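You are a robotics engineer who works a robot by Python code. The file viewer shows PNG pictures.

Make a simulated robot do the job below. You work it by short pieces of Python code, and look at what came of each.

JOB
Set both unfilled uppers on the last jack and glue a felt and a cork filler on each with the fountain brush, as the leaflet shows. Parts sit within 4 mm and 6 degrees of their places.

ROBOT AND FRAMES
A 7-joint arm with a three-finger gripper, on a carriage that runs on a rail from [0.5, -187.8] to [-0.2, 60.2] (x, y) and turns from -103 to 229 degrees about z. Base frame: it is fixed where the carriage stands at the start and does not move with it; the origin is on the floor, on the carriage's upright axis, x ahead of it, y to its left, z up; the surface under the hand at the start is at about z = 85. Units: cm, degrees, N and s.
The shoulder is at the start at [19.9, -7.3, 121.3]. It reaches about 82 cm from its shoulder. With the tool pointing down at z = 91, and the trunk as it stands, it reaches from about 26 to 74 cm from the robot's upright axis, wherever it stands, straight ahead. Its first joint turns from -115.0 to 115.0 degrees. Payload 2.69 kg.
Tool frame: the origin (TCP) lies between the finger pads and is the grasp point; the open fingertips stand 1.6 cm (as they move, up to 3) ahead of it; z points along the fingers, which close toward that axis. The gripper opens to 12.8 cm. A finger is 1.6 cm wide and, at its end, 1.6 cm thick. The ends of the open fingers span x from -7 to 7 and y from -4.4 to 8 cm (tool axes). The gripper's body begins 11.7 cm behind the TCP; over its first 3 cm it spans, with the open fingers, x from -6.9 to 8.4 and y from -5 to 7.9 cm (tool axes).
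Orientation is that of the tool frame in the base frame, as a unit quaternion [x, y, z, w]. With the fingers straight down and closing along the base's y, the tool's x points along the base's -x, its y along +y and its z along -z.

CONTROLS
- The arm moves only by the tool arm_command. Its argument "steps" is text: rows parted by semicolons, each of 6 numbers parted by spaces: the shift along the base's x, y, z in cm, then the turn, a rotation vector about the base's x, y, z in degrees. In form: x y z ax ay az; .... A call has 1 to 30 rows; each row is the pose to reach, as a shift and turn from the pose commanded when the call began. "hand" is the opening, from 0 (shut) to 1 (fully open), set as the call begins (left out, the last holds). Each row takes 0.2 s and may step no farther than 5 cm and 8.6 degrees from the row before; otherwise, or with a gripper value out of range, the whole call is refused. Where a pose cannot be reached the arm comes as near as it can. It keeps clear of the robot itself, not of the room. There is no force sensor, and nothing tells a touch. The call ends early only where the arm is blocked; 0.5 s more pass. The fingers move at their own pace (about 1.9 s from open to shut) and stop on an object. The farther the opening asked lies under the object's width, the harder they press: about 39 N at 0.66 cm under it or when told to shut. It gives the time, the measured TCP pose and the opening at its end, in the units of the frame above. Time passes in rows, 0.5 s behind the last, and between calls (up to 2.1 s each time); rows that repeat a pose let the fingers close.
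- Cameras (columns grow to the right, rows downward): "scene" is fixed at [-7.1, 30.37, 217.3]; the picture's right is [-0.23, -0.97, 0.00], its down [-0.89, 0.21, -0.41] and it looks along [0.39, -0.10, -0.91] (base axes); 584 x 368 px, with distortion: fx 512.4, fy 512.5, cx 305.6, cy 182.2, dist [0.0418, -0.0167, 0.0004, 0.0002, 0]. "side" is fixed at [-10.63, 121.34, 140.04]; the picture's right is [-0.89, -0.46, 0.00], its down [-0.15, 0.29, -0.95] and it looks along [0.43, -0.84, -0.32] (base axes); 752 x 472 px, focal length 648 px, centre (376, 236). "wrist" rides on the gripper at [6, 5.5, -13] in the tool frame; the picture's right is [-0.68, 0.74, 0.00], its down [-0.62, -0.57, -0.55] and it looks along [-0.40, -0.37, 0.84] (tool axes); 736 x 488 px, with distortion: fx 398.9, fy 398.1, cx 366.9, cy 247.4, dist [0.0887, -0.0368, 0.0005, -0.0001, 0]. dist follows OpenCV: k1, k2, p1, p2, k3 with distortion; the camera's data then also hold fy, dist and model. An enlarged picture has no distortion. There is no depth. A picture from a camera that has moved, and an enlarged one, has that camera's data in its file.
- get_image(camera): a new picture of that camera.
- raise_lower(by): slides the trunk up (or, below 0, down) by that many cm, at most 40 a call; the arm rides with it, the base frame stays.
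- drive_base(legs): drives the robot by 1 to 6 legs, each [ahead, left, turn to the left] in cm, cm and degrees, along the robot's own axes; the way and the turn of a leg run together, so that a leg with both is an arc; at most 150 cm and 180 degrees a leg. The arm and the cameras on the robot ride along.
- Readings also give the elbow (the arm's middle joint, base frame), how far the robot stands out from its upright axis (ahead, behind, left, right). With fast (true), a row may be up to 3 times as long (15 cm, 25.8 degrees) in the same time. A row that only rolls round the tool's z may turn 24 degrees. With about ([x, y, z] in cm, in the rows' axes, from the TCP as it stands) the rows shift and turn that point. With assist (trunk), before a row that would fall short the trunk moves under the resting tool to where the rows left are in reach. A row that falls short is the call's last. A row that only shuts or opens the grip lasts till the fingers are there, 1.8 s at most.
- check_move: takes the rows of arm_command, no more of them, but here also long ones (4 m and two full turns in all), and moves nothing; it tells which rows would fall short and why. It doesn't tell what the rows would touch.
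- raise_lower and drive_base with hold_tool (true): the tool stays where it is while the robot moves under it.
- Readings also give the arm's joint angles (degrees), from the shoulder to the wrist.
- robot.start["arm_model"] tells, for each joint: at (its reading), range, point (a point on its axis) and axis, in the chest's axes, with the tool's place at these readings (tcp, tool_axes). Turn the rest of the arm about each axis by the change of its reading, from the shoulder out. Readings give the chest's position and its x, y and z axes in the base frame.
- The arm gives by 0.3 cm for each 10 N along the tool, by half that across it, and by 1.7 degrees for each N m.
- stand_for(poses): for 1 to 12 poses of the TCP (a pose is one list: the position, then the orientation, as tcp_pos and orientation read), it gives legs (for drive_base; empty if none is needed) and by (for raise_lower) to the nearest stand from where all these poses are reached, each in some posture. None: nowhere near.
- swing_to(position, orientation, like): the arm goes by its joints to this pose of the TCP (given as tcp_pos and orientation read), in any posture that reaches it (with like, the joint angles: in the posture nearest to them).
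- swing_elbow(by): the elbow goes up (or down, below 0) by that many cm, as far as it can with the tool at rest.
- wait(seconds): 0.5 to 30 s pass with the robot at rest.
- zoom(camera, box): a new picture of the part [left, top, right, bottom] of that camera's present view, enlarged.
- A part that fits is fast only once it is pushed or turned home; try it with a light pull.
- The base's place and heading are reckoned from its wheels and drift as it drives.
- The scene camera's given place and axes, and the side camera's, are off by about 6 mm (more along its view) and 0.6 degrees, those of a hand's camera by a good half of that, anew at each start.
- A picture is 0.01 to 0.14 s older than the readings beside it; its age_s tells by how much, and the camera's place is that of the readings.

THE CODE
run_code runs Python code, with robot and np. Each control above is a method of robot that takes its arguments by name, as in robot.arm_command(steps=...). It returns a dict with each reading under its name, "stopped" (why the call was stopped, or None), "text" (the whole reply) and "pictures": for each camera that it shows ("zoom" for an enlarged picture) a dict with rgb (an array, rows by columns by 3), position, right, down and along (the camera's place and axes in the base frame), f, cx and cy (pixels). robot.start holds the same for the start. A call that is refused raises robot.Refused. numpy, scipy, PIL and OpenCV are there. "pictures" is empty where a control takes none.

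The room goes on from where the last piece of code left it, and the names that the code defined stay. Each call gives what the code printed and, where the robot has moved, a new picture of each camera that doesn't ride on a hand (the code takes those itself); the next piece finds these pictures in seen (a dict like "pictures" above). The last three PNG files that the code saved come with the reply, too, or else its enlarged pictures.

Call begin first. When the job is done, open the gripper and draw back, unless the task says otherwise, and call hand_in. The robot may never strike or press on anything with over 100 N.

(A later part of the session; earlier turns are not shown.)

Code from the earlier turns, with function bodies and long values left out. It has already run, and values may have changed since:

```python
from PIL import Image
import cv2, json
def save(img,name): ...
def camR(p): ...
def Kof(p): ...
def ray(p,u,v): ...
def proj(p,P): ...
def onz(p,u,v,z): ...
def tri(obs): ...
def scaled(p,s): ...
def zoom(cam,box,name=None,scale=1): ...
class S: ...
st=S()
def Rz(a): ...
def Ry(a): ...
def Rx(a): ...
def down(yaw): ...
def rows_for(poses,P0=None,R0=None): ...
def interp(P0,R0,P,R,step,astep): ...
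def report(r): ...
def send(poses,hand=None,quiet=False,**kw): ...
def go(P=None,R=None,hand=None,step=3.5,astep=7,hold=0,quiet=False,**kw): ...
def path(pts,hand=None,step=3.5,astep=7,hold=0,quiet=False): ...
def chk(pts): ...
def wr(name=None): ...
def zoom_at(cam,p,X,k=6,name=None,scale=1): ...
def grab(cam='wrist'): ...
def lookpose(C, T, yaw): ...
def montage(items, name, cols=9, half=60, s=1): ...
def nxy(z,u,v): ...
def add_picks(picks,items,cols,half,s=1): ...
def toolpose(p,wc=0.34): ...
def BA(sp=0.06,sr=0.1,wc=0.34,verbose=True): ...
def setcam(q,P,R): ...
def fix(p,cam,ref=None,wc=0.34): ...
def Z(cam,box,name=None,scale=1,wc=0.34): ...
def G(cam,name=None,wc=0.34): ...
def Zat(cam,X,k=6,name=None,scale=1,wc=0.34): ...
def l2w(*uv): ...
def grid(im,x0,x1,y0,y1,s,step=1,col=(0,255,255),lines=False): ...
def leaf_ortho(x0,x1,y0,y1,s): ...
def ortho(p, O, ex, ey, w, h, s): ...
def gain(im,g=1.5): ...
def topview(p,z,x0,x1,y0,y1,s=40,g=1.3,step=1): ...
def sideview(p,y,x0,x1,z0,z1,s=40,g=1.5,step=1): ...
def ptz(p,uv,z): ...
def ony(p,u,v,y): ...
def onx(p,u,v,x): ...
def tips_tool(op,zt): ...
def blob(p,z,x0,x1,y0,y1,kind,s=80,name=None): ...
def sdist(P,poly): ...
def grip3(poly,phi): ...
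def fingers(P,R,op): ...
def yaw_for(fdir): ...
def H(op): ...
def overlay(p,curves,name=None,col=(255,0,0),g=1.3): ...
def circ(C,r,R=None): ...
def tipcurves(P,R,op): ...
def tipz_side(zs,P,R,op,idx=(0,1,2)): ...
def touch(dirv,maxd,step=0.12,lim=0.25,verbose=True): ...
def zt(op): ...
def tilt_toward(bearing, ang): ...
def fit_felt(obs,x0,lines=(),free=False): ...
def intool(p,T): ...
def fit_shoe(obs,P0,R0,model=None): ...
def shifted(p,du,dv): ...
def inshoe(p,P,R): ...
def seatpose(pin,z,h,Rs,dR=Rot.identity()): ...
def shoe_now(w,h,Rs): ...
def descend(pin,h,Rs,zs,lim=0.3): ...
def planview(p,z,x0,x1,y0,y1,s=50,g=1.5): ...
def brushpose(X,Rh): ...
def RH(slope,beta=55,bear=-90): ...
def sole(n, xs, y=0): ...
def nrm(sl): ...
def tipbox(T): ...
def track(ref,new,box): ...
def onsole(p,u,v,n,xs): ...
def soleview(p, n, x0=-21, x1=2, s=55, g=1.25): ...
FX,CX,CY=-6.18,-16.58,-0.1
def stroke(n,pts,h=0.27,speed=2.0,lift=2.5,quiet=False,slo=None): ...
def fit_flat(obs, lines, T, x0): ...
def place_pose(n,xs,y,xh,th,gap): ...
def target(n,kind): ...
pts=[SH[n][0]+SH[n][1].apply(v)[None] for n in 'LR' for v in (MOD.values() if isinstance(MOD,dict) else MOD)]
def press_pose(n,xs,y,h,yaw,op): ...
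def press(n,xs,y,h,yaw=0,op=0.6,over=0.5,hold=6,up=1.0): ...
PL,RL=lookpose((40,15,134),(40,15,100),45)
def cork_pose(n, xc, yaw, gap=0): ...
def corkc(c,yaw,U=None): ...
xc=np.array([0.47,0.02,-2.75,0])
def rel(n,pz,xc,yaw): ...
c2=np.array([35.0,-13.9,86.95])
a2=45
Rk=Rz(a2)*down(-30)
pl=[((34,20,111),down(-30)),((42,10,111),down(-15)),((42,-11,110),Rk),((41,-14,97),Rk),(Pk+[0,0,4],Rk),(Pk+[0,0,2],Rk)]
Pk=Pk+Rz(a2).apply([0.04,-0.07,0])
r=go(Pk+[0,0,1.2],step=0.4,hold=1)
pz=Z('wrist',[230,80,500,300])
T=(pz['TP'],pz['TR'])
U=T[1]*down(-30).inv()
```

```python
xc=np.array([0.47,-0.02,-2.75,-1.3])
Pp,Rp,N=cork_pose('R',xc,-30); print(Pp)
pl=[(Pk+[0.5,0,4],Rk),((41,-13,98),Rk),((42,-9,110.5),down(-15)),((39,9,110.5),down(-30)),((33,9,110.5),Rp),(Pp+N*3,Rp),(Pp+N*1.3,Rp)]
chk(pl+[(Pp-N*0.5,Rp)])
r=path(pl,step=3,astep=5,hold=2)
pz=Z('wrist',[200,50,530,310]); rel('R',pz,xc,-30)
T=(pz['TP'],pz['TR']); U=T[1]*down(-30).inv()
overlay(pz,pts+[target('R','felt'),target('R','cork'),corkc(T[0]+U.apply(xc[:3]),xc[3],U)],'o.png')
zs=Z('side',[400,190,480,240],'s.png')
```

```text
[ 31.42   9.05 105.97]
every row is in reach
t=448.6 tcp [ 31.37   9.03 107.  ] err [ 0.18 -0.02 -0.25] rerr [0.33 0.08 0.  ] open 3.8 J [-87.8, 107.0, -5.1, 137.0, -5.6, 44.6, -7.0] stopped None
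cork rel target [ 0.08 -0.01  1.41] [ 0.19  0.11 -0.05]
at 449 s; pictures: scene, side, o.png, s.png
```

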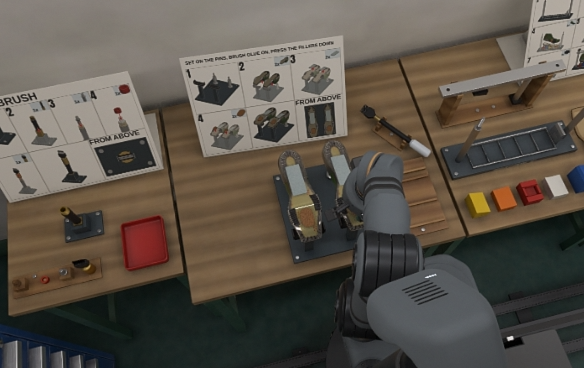

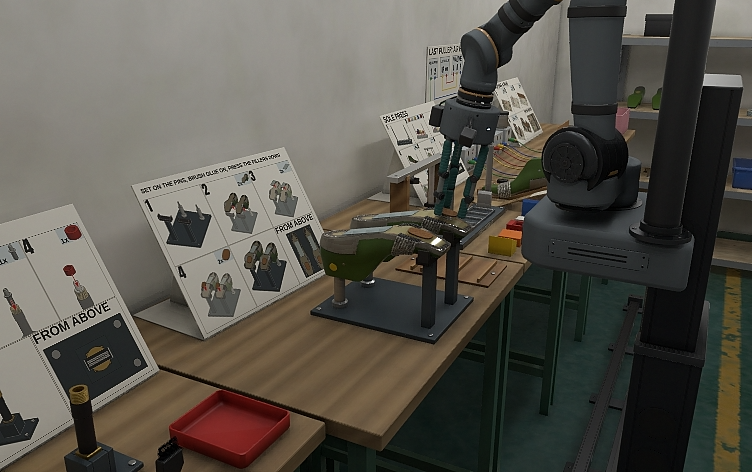

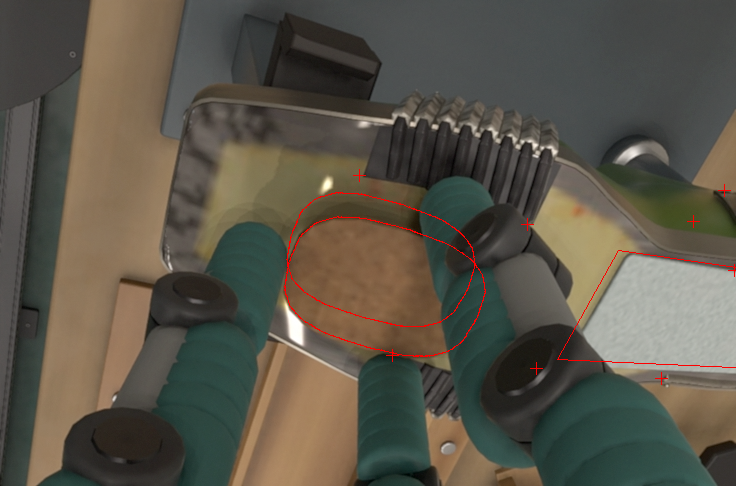

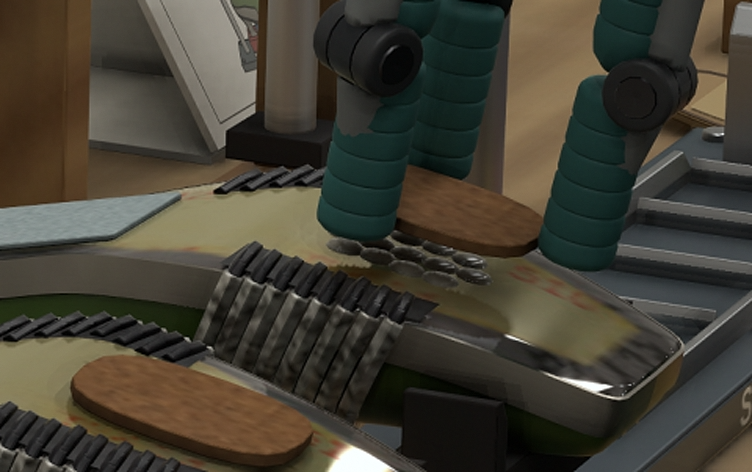

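```python
Pp=Pp+(Rz(0.6)*Ry(-10.6)).apply([0.07,-0.02,0])
r=go(Pp+N*0.75,step=0.3,hold=1)
hit=touch(-N,0.8,step=0.12)
print(hit,(st.P-Pp)@N)
pz=Z('wrist',[200,50,530,310]); rel('R',pz,xc,-30)
overlay(pz,pts+[target('R','felt'),target('R','cork')+N*0.5],'o.png')
zs=Z('side',[400,190,480,240],'s.png')
```

```text
t=449.2 tcp [ 31.31   9.1  106.62] err [-0.05  0.07 -0.1 ] rerr [ 0.25  0.22 -0.  ] open 3.8 J [-87.7, 106.6, -4.0, 137.6, -5.0, 42.8, -6.5] stopped None
cmd [ 31.38   9.03 106.6 ] read [ 31.44   9.06 106.41] lag -0.20 moved 0.25 [0.36 0.19 0.01] 3.8
cmd [ 31.4    9.03 106.48] read [ 31.38   9.07 106.41] lag -0.07 moved 0.06 [ 0.25  0.22 -0.  ] 3.8
cmd [ 31.42   9.03 106.36] read [ 31.44   9.13 106.19] lag -0.17 moved 0.24 [ 0.22  0.11 -0.01] 3.8
cmd [ 31.44   9.03 106.25] read [ 31.41   9.1  106.05] lag -0.19 moved 0.15 [ 0.22  0.11 -0.01] 3.8
cmd [ 31.47   9.03 106.13] read [ 31.41   9.1  106.04] lag -0.08 moved 0.01 [0.33 0.08 0.  ] 3.8
True 0.14999999999999802
cork rel target [0.09 0.02 0.39] [ 0.18  0.06 -0.04]
at 452 s; pictures: scene, side, o.png, s.png
```

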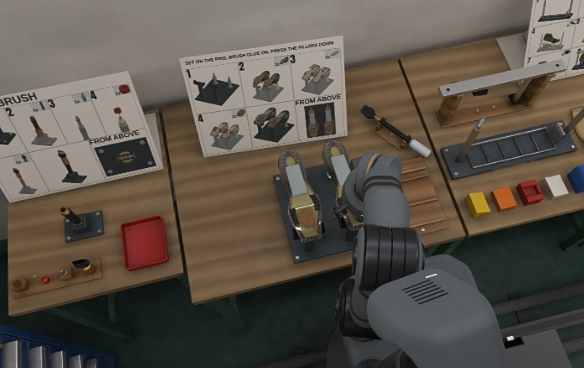

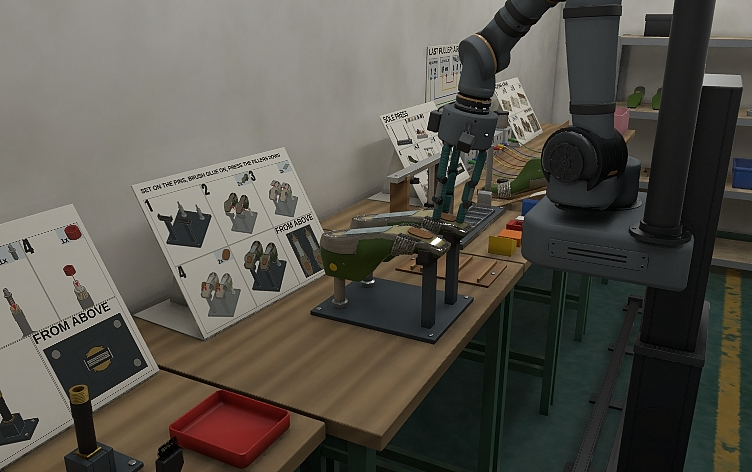

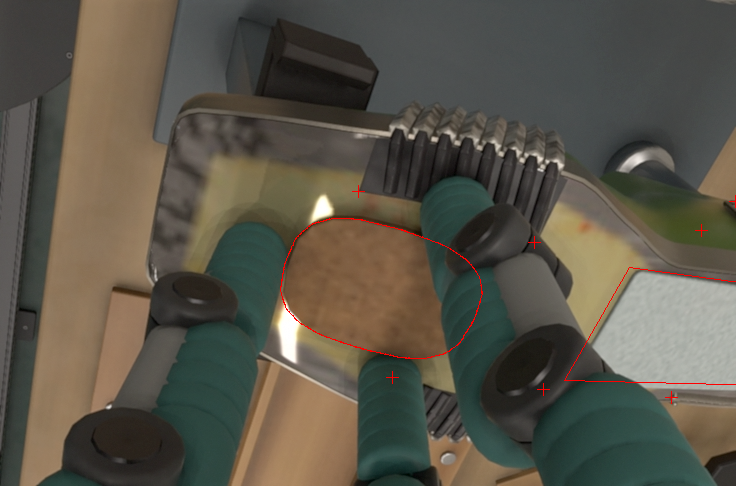

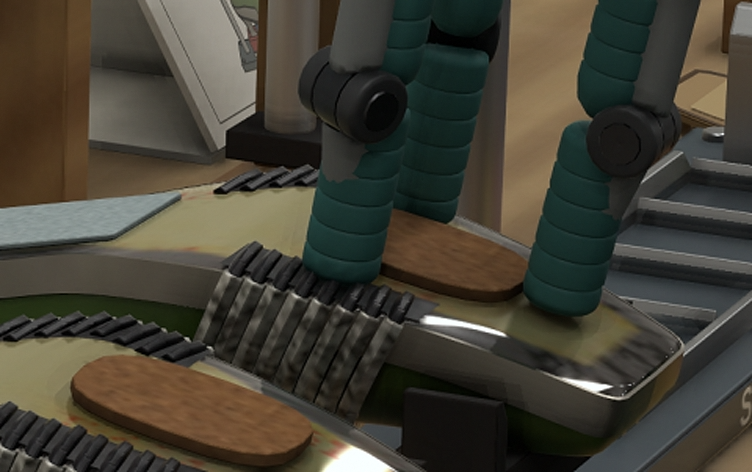

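```python
r=go(st.P+N*0.1,hold=1); r=go(hand=H(4.7),hold=3)
r=go(Pp+N*3,step=0.8,hold=1)
pz=Z('wrist',[200,50,530,310])
overlay(pz,pts+[target('R','felt'),target('R','cork')+N*0.4],'o.png')
zs=Z('side',[400,190,480,240],'s.png')
Pq,Rq,N=press_pose('R',CX+0.25,CY,0.45,-30,0.6)
r=go(Pq+N*2.5,Rq,hand=H(0.6),hold=7)
r=go(Pq+N*0.4,step=0.8,hold=1)
hit=touch(-N,0.9,step=0.12); d0=(st.P-Pq)@N; print(hit,d0)
Pc=np.array(st.last['tcp_pos']); hc=(Pc-Pq)@N; print('contact height',hc+0.45)
r=go(Pq+N*(hc-0.5),step=0.15,hold=9)
r=go(Pq+N*3,step=0.6,hold=1)
zs=Z('side',[400,190,480,240],'s2.png')
```

```text
t=452.0 tcp [ 31.41   9.1  106.04] err [-0.04  0.07 -0.19] rerr [0.21 0.1  0.1 ] open 3.8 J [-87.6, 106.5, -3.4, 138.2, -4.4, 41.2, -6.2] stopped None
t=453.2 tcp [ 31.41   9.1  106.04] err [-0.04  0.07 -0.19] rerr [0.1  0.13 0.09] open 4.73 J [-87.6, 106.5, -3.5, 138.2, -4.4, 41.2, -6.2] stopped None
t=454.4 tcp [ 31.03   9.14 108.93] err [0.09 0.12 0.  ] rerr [0.21 0.1  0.1 ] open 4.73 J [-91.8, 110.3, -5.7, 133.0, -7.8, 49.9, -7.1] stopped None
t=456.1 tcp [ 31.58   9.2  108.72] err [-0.06  0.16 -0.04] rerr [ 0.    0.13 -0.15] open 0.66 J [-91.0, 108.8, -4.6, 132.4, -8.1, 49.1, -4.5] stopped None
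t=457.1 tcp [ 32.07   9.01 106.52] err [ 0.04 -0.03 -0.18] rerr [-0.08  0.27 -0.16] open 0.66 J [-90.6, 108.2, -1.5, 135.0, -5.7, 42.5, -3.1] stopped None
cmd [ 32.05   9.04 106.58] read [ 31.99   9.06 106.39] lag -0.17 moved 0.16 [ 0.    0.13 -0.15] 0.66
cmd [ 32.07   9.05 106.46] read [ 31.98   8.96 106.32] lag -0.12 moved 0.12 [ 0.    0.13 -0.15] 0.66
cmd [ 32.09   9.05 106.34] read [ 31.99   8.96 106.27] lag -0.05 moved 0.05 [-0.2  -0.17 -0.06] 0.66
cmd [ 32.11   9.05 106.22] read [ 31.97   8.93 106.41] lag 0.21 moved 0.14 [-0.23 -0.28 -0.06] 0.66
cmd [ 32.14   9.05 106.11] read [ 31.97   8.93 106.4 ] lag 0.32 moved 0.01 [-0.23 -0.28 -0.06] 0.66
True -0.20000000000000623
contact height 0.5697820710319251
t=461.7 tcp [ 31.99   8.94 106.38] err [-0.18 -0.11  0.45] rerr [-0.19 -0.17 -0.17] open 0.61 J [-90.6, 107.9, -1.1, 135.5, -5.2, 41.1, -2.5] stopped None
t=463.5 tcp [ 31.49   9.01 109.07] err [-0.06 -0.03 -0.18] rerr [-0.03  0.02 -0.04] open 0.64 J [-90.0, 108.1, -5.7, 132.3, -8.6, 50.7, -5.0] stopped None
at 464 s; pictures: scene, side, o.png, s.png, s2.png
```

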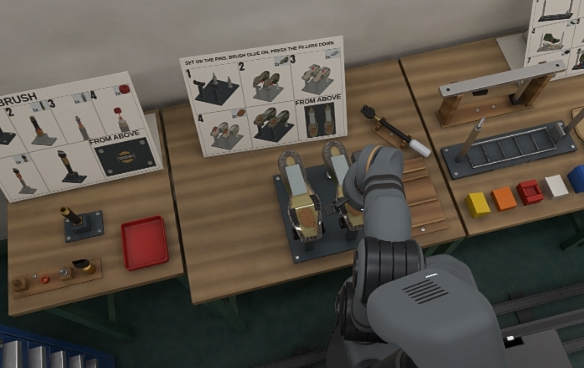

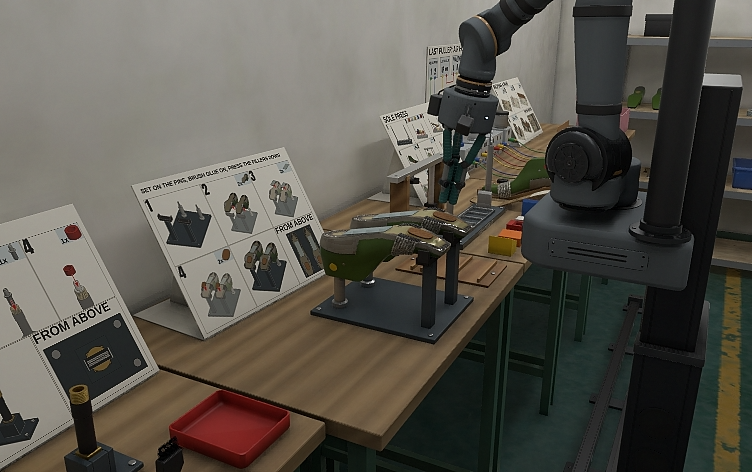

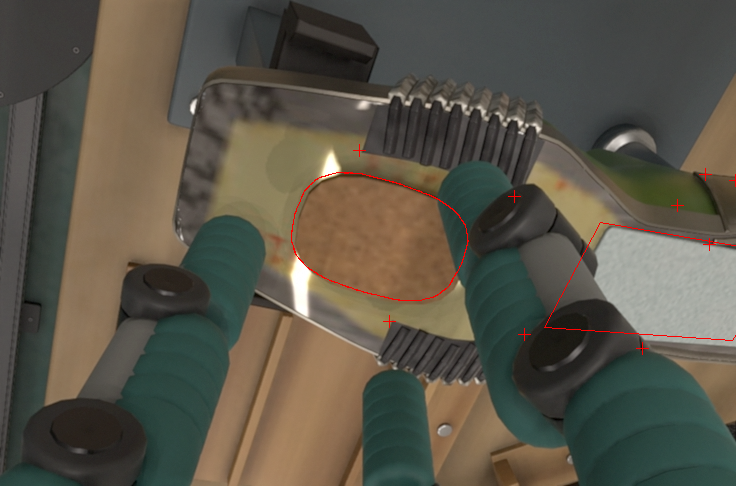

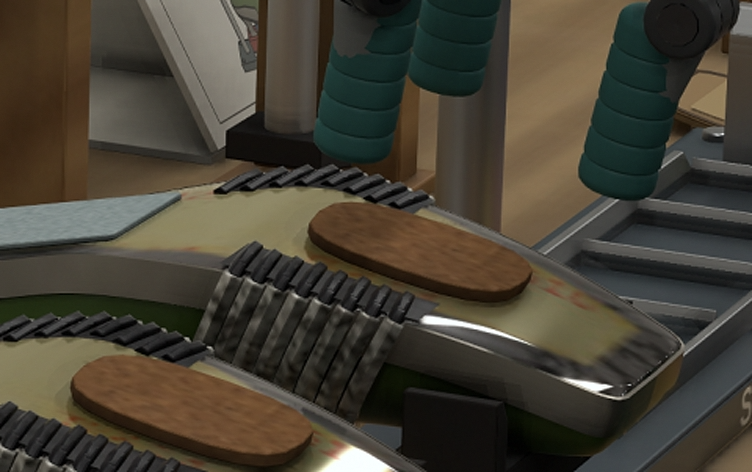

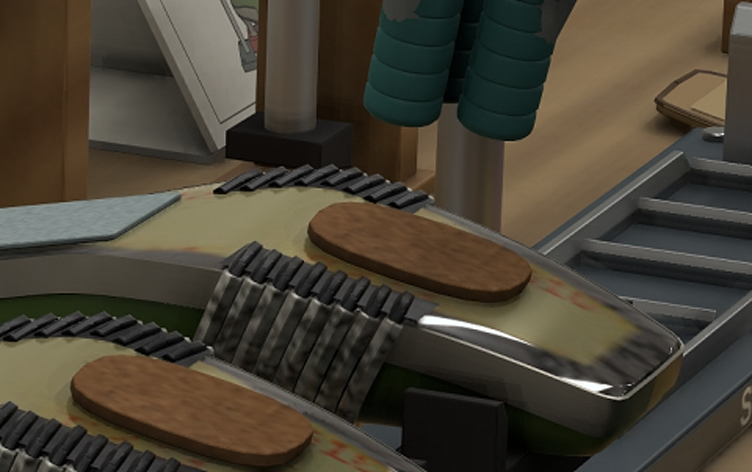

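```python
pl=[((33,10,112),st.R),((40,14,116),down(0)),(PL,RL)]
chk(pl)
r=path(pl,hand=H(12),hold=2)
pz=Z('wrist',[195,60,540,430],'top.png',2)
save(np.vstack([soleview(pz,'L'),soleview(pz,'R')]),'sv.png')
zl=Z('scene',[170,25,360,165],'leaf.png',1)
```

```text
every row is in reach
t=466.9 tcp [ 39.67  15.   118.58] err [-0.    0.01 -0.09] rerr [-0.17  0.06 -0.01] open 12.0 J [-46.3, 39.7, 24.0, 78.6, -54.3, 143.4, -94.8] stopped None
at 467 s; pictures: scene, side, top.png, sv.png, leaf.png
```

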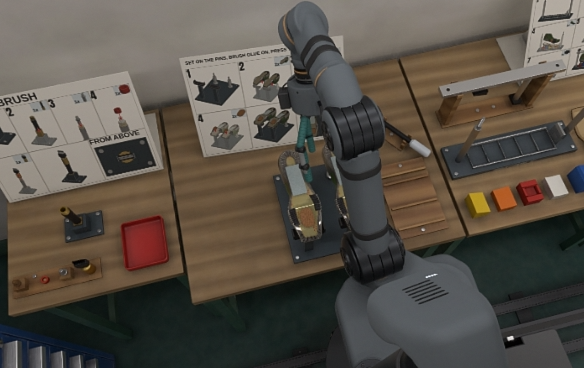

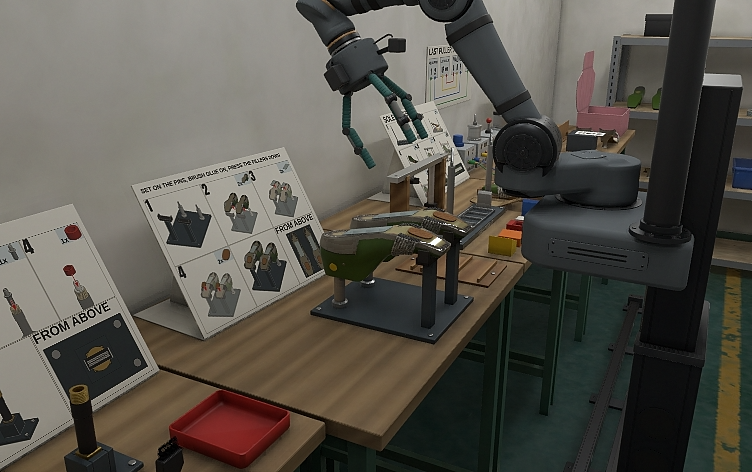

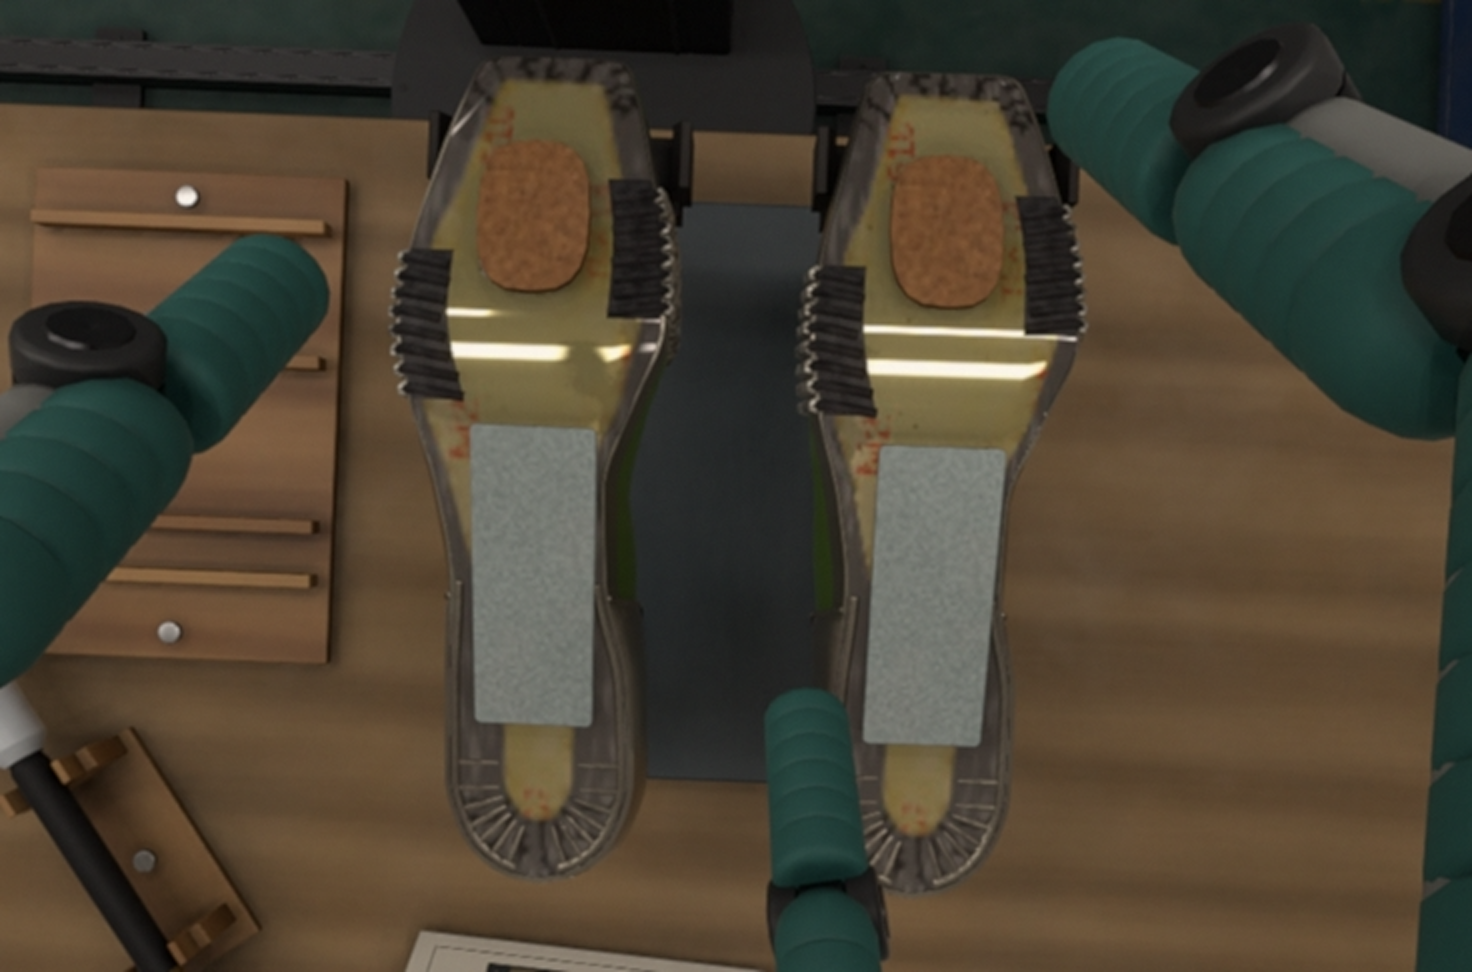

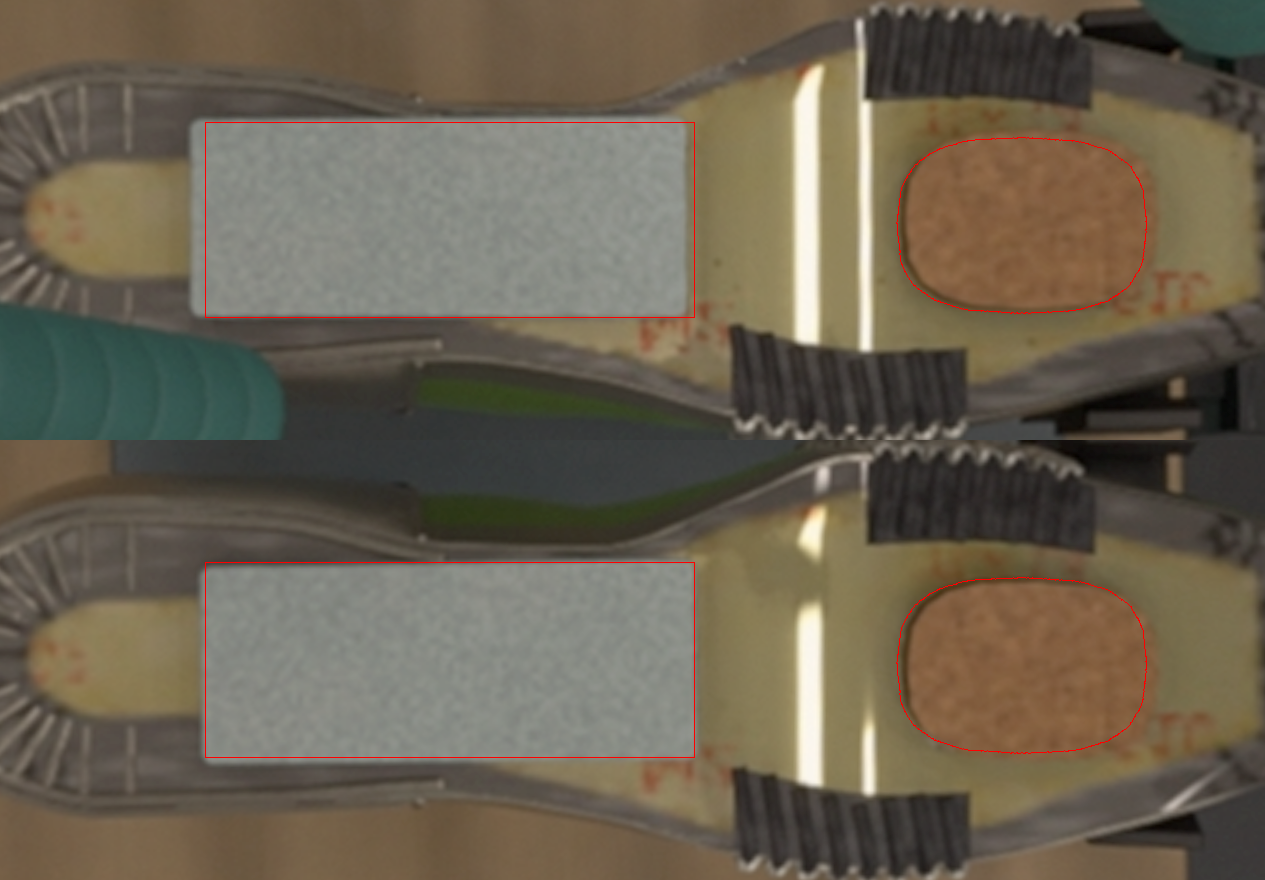

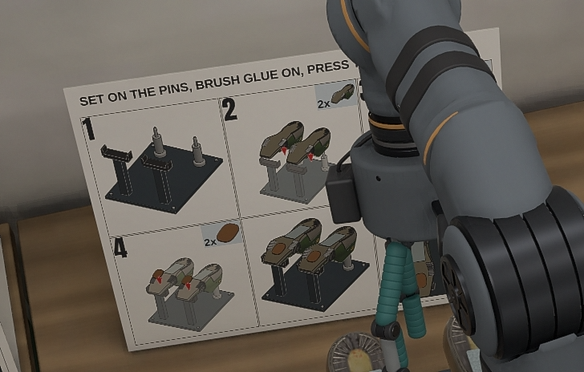

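```python
robot.wait(seconds=20)
def dragtest(n,xs,y,h,yaw,sgn,box,name):
    Pq,Rq,N=press_pose(n,xs,y,h,yaw,0.6); Tn=(Rq*down(yaw).inv()).apply([1,0,0])*sgn
    r=path([(Pq+N*3,Rq),(Pq+N*1.0,Rq)],step=2.5,hold=1,quiet=True)
    a=Z('side',box)['rgb']
    r=go(Pq+N*0.35,step=0.4,hold=1,quiet=True)
    hit=touch(-N,0.7,step=0.1,lim=0.15)
    b=Z('side',box)['rgb']; P0=np.array(st.last['tcp_pos'])
    r=go(st.P+Tn*0.3,step=0.08,hold=2); print('dragged',(np.array(r['tcp_pos'])-P0)@Tn,'lag',(np.array(r['tcp_pos'])-st.P)@N)
    c=Z('side',box)['rgb']
    r=path([(st.P+N*0.6,Rq),(Pq+N*1.0,Rq)],step=0.4,hold=1,quiet=True)
    d=Z('side',box)['rgb']
    r=go(Pq+N*3,step=1,quiet=True)
    df=lambda p,q:np.clip(128+3*(cv2.GaussianBlur(q.astype(float),(0,0),1)-cv2.GaussianBlur(p.astype(float),(0,0),1)),0,255).astype(np.uint8)
    save(np.vstack([np.hstack([c,df(b,c)]),np.hstack([d,df(a,d)])]),name)
    return a,b,c,d
Pq,Rq,N=press_pose('L',FX,-0.25,0.25,0,0.6)
r=path([((42,18,114),Rq),(Pq+N*5,Rq)],hand=H(0.6),hold=4)
ims=dragtest('L',FX,-0.25,0.25,0,-1,[330,205,410,255],'d.png')
```

```text
t=489.6 tcp [ 44.5   20.76 109.83] err [-0.08 -0.02 -0.19] rerr [ 0.18  0.19 -0.04] open 0.52 J [-78.9, 71.5, 33.5, 73.9, -30.6, 103.2, -25.6] stopped None
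cmd [ 43.52  20.77 105.39] read [ 43.56  20.8  105.24] lag -0.13 moved 0.26 [ 0.18  0.19 -0.04] 0.52
cmd [ 43.49  20.77 105.29] read [ 43.55  20.66 105.17] lag -0.10 moved 0.16 [ 0.18  0.19 -0.04] 0.52
cmd [ 43.47  20.77 105.19] read [ 43.55  20.66 105.16] lag -0.01 moved 0.01 [0.08 0.07 0.08] 0.46
t=493.6 tcp [ 43.23  20.81 105.18] err [ 0.05  0.04 -0.08] rerr [-0.05 -0.04 -0.02] open 0.28 J [-85.0, 77.9, 36.6, 79.9, -25.4, 90.8, -20.9] stopped None
dragged 0.31484035817492234 lag -0.06373256264825643
at 496 s; pictures: scene, side, d.png
```

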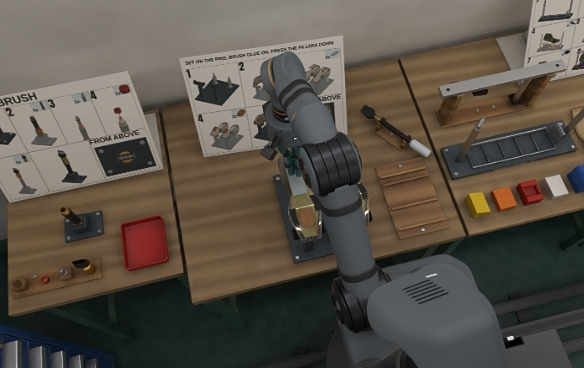

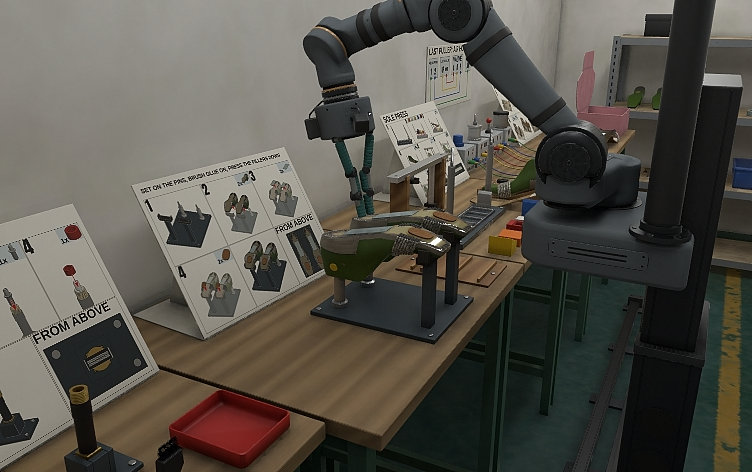

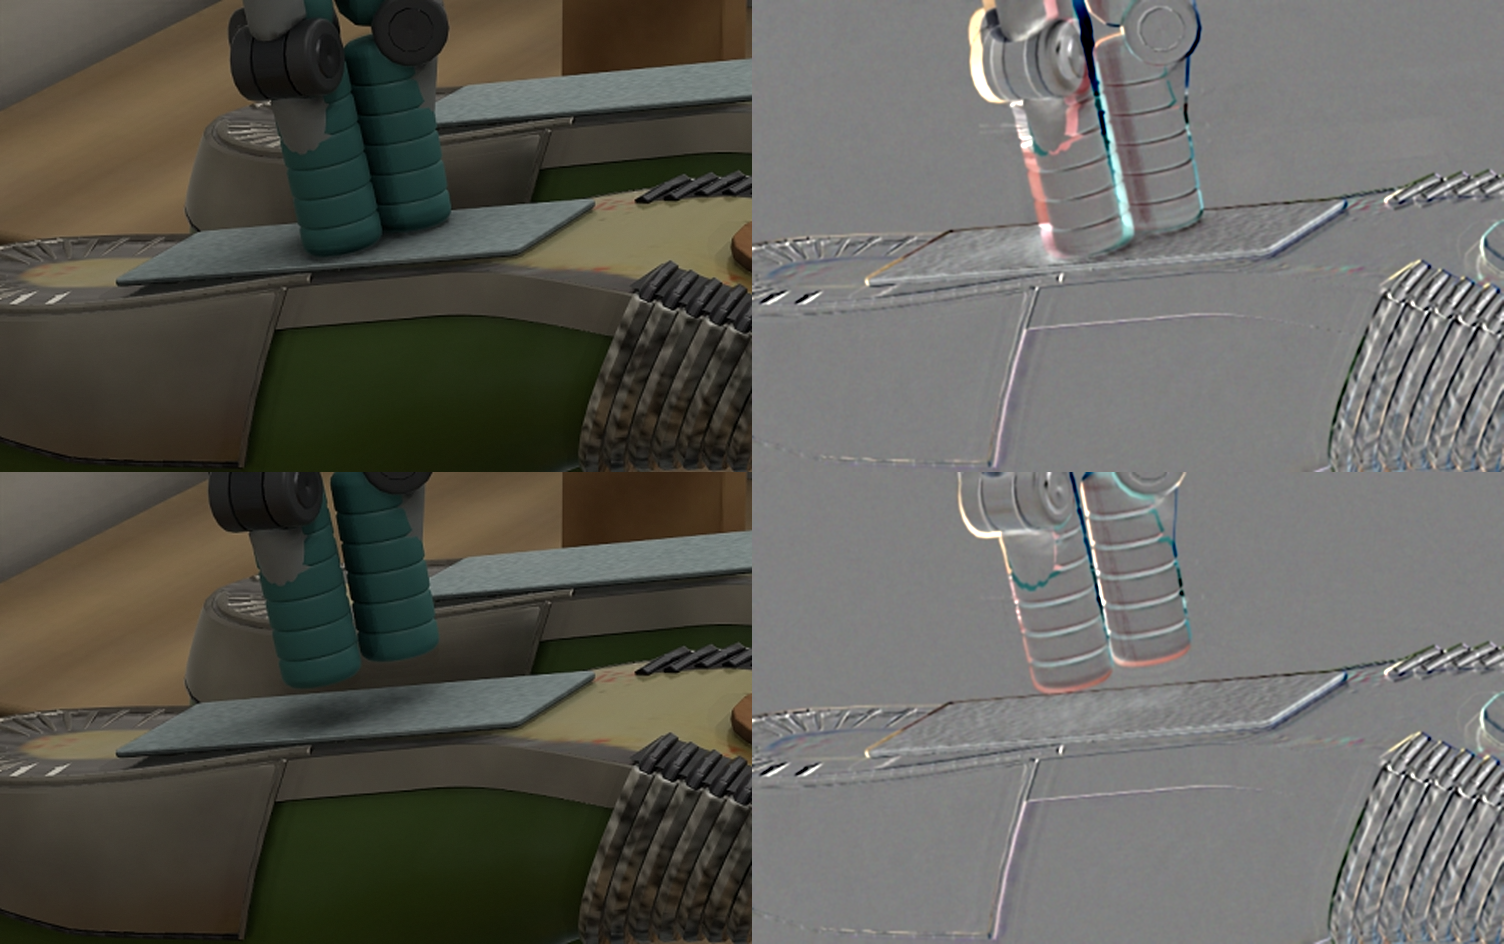

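```python
def shift(a,b,box):
    l,t,r_,b_=box; f=lambda x:cv2.GaussianBlur(cv2.cvtColor(x,cv2.COLOR_RGB2GRAY).astype(np.float32),(0,0),1.2)
    A=f(a)[t:b_,l:r_]; m=12; B=f(b)[t-m:b_+m,l-m:r_+m]
    s=cv2.matchTemplate(B,A,cv2.TM_CCOEFF_NORMED); j,i=np.unravel_index(s.argmax(),s.shape)
    q=lambda l,c,r:0.5*(l-r)/(l-2*c+r)
    try: return np.round([i-m+q(*s[j,i-1:i+2]),j-m+q(*s[j-1:j+2,i])],2)
    except Exception: return i-m,j-m
a,b,c,d=ims
print('felt L: toe end',shift(a,d,(500,190,610,262)),'heel end',shift(a,d,(105,240,190,292)),'strap',shift(a,d,(600,270,730,420)))
Pq,Rq,N=press_pose('R',FX,-0.2,0.25,0,0.6)
r=go(Pq+N*4,Rq,quiet=True)
ims=dragtest('R',FX,-0.2,0.25,0,-1,[350,190,430,240],'d1.png'); a,b,c,d=ims
print('felt R: toe end',shift(a,d,(560,185,660,245)),'heel end',shift(a,d,(198,235,275,280)),'seam',shift(a,d,(320,268,400,330)))
Pq,Rq,N=press_pose('R',CX+0.25,CY,0.5,-30,0.6)
r=path([((42,9,110),down(-10)),(Pq+N*4,Rq)],quiet=True)
ims=dragtest('R',CX+0.25,CY,0.5,-30,1,[400,190,480,240],'d2.png'); a,b,c,d=ims
print('cork R',shift(a,d,(440,255,540,308)),'strap',shift(a,d,(220,260,380,340)))
Pq,Rq,N=press_pose('L',CX+0.25,CY,0.5,-30,0.6)
r=go(Pq+N*3.5,Rq,quiet=True)
ims=dragtest('L',CX+0.25,CY,0.5,-30,1,[380,205,460,255],'d3.png'); a,b,c,d=ims
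print('cork L',shift(a,d,(400,275,510,330)),'strap',shift(a,d,(150,280,340,400)))
```

```text
felt L: toe end [3.14 0.28] heel end [1.77 0.55] strap [2.33 0.6 ]
cmd [ 43.57   9.08 105.36] read [ 43.58   9.07 105.11] lag -0.24 moved 0.16 [ 0.06 -0.04 -0.03] 0.54
cmd [ 43.55   9.07 105.27] read [ 43.48   9.12 105.13] lag -0.15 moved 0.11 [ 0.06 -0.04 -0.03] 0.54
cmd [ 43.52   9.07 105.17] read [ 43.47   9.12 105.13] lag -0.05 moved 0.01 [ 0.06 -0.04 -0.03] 0.54
t=501.3 tcp [ 43.34   9.21 105.11] err [ 0.11  0.14 -0.13] rerr [ 0.06 -0.04 -0.03] open 0.37 J [-78.1, 86.9, 33.4, 85.9, -27.5, 87.3, -34.0] stopped None
dragged 0.12132833085277671 lag -0.09798817549934781
felt R: toe end [2.13 0.09] heel end [2.09 0.23] seam [1.94 0.22]
cmd [ 32.04   9.04 106.6 ] read [ 31.99   9.12 106.49] lag -0.10 moved 0.09 [-0.19 -0.07  0.16] 0.53
cmd [ 32.06   9.04 106.5 ] read [ 32.04   9.14 106.3 ] lag -0.19 moved 0.20 [-0.19 -0.07  0.16] 0.53
cmd [ 32.08   9.05 106.4 ] read [ 32.04   9.13 106.28] lag -0.11 moved 0.02 [-0.22 -0.18  0.16] 0.49
t=509.6 tcp [ 32.26   9.16 106.32] err [-0.12  0.11 -0.14] rerr [-0.19 -0.07  0.16] open 0.52 J [-94.4, 110.8, 0.9, 132.8, -5.8, 42.1, -1.8] stopped None
dragged 0.22390076654755584 lag -0.11263877231992152
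cork R [-0.05  0.04] strap [-0.12  0.01]
cmd [ 31.99  20.79 106.6 ] read [ 31.94  20.74 106.45] lag -0.14 moved 0.08 [ 0.01 -0.23  0.07] 0.52
cmd [ 32.01  20.79 106.5 ] read [ 32.01  20.76 106.4 ] lag -0.10 moved 0.09 [-0.07 -0.09  0.06] 0.52
cmd [ 32.03  20.79 106.4 ] read [ 32.02  20.76 106.38] lag -0.02 moved 0.02 [ 0.06 -0.01  0.19] 0.42
t=517.7 tcp [ 32.13  20.89 106.43] err [-0.19  0.1  -0.03] rerr [-0.09 -0.08  0.2 ] open 0.3 J [-100.4, 87.7, 3.2, 130.0, -14.8, 42.4, 33.8] stopped None
dragged 0.11865262877146224 lag 0.008846120920158471
cork L [-0.19 -0.06] strap [-0.27 -0.04]
at 520 s; pictures: scene, side, d1.png, d2.png, d3.png
```

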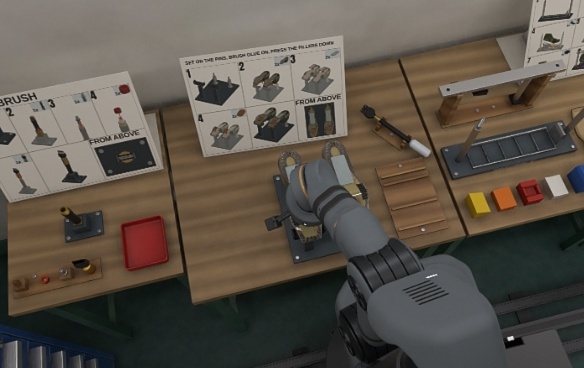

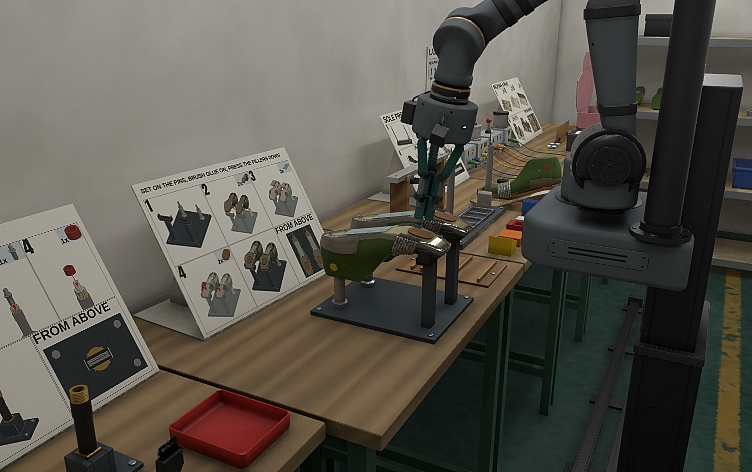

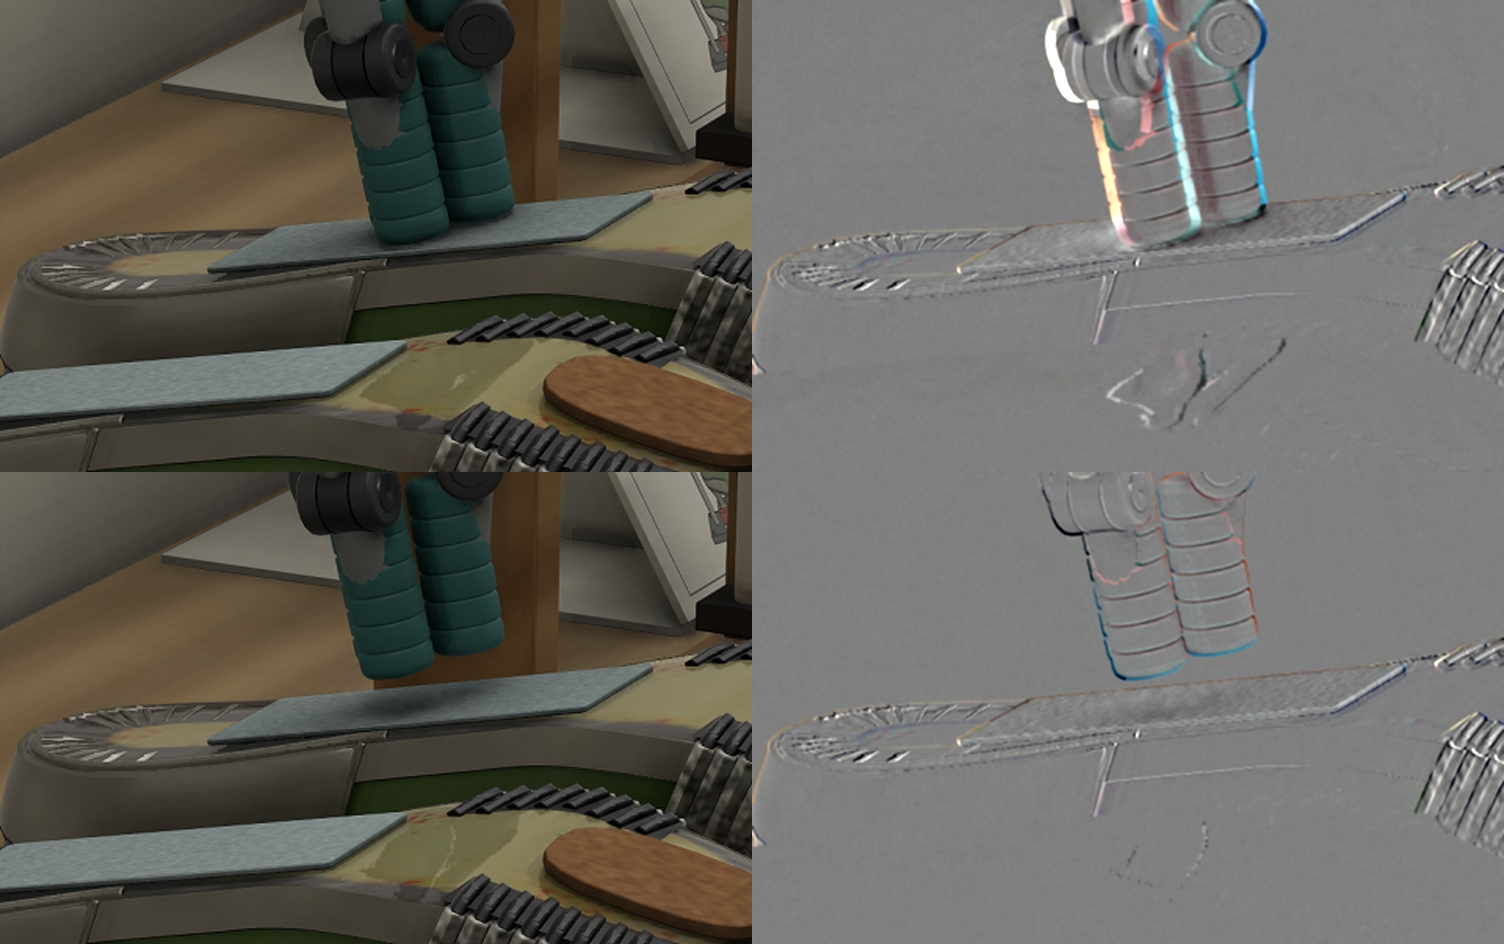

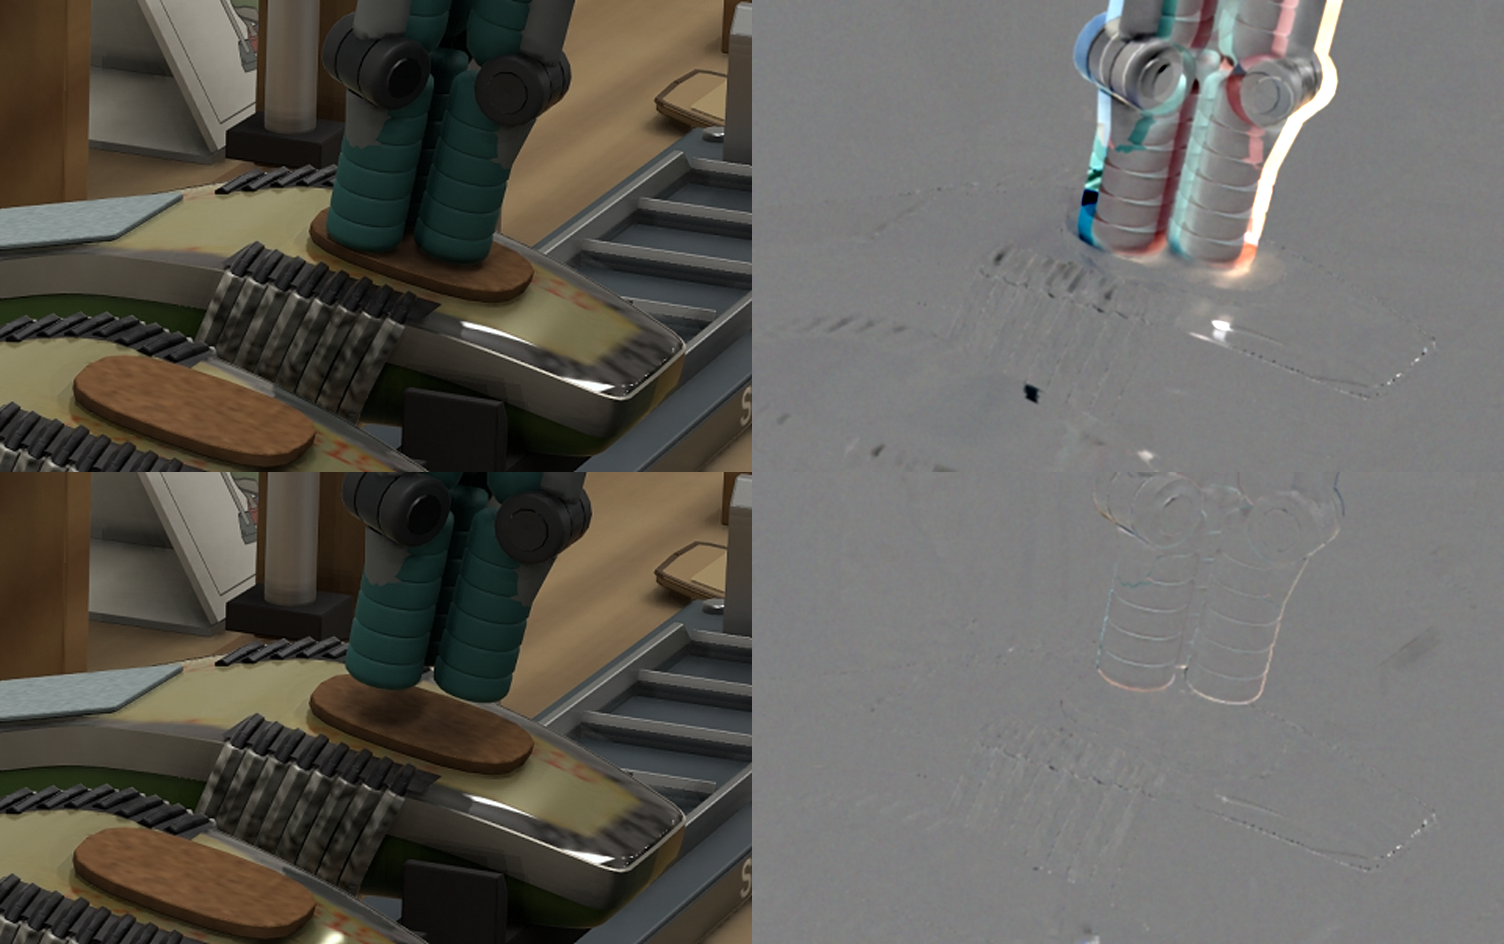

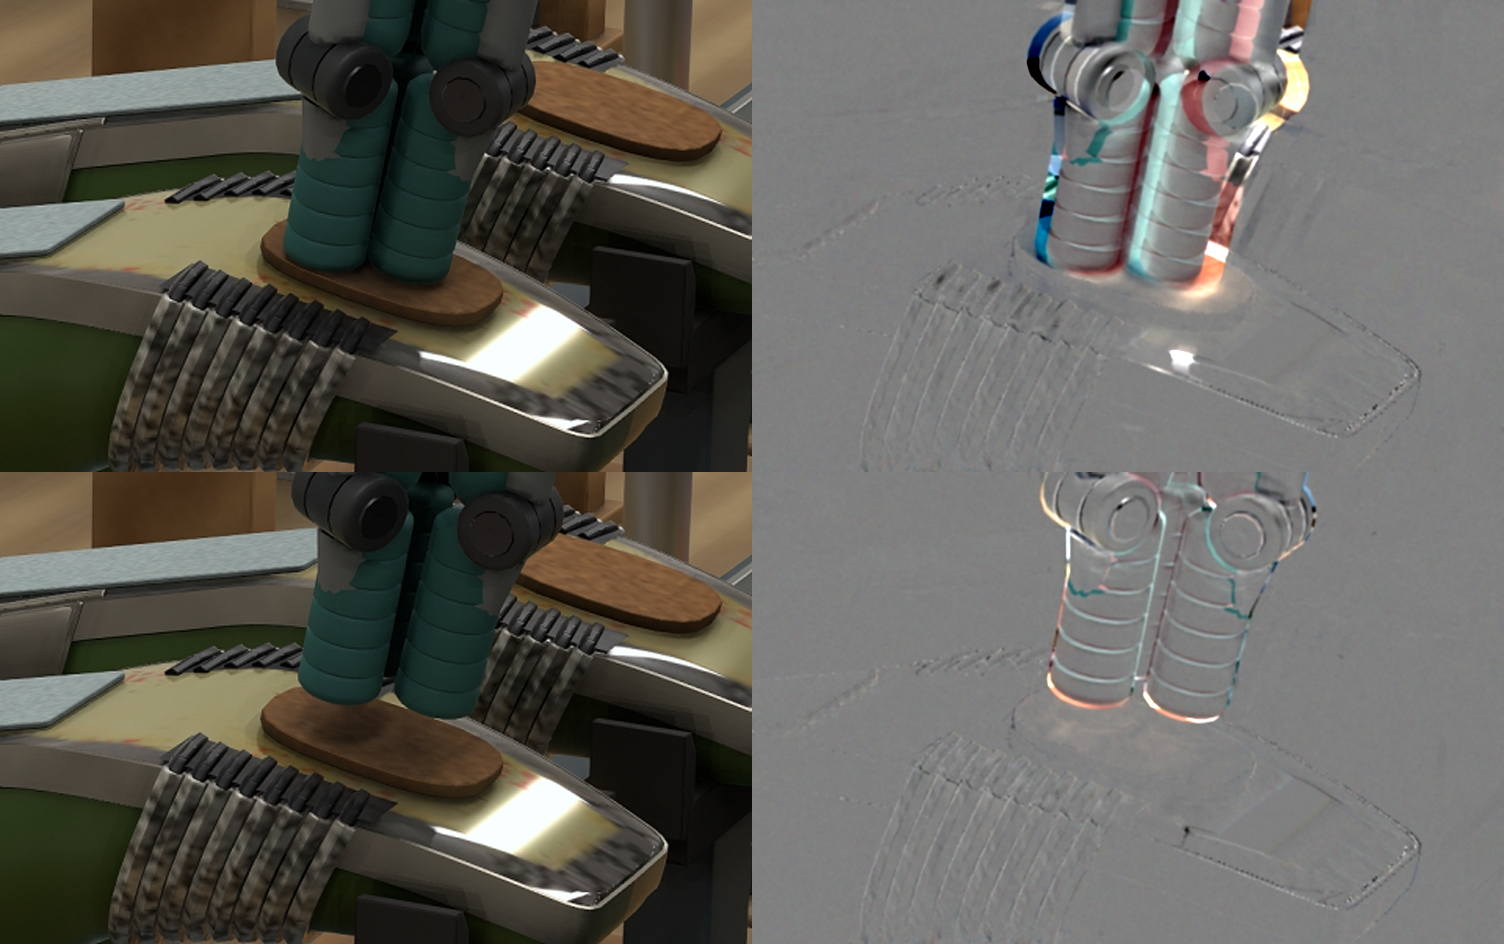

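```python
pl=[((33,20,113),st.R),((40,16,116),down(0)),(PL,RL)]
r=path(pl,hand=1.0,hold=2)
pz=Z('wrist',[195,60,540,430],None,2)
save(np.vstack([soleview(pz,'L'),soleview(pz,'R')]),'sv.png')
pl=[((42,5,119),down(0)),((42,-8,119),down(0))]
chk(pl); r=path(pl,hold=2)
s0=robot.start['pictures']['scene']['rgb']; s1=G('scene')['rgb']; t0=robot.start['pictures']['side']['rgb']; t1=G('side')['rgb']
pad=lambda a:np.pad(a,((0,0),(0,752-a.shape[1]),(0,0)))
save(np.vstack([np.hstack([pad(s0),pad(s1)]),np.hstack([t0,t1])]),'cmp.png')
zl=Z('scene',[250,80,400,260],'leaf.png',2)
```

```text
t=523.3 tcp [ 39.68  15.04 118.44] err [ 0.01  0.05 -0.23] rerr [ 0.03 -0.02  0.15] open 12.78 J [-44.0, 36.7, 23.0, 80.3, -52.5, 141.9, -93.1] stopped None
every row is in reach
t=526.2 tcp [ 42.03  -7.86 118.82] err [ 0.03  0.14 -0.18] rerr [0.11 0.   0.11] open 12.78 J [-39.1, 76.1, 5.6, 93.3, -29.6, 97.4, -66.7] stopped None
at 526 s; pictures: scene, side, sv.png, cmp.png, leaf.png
```

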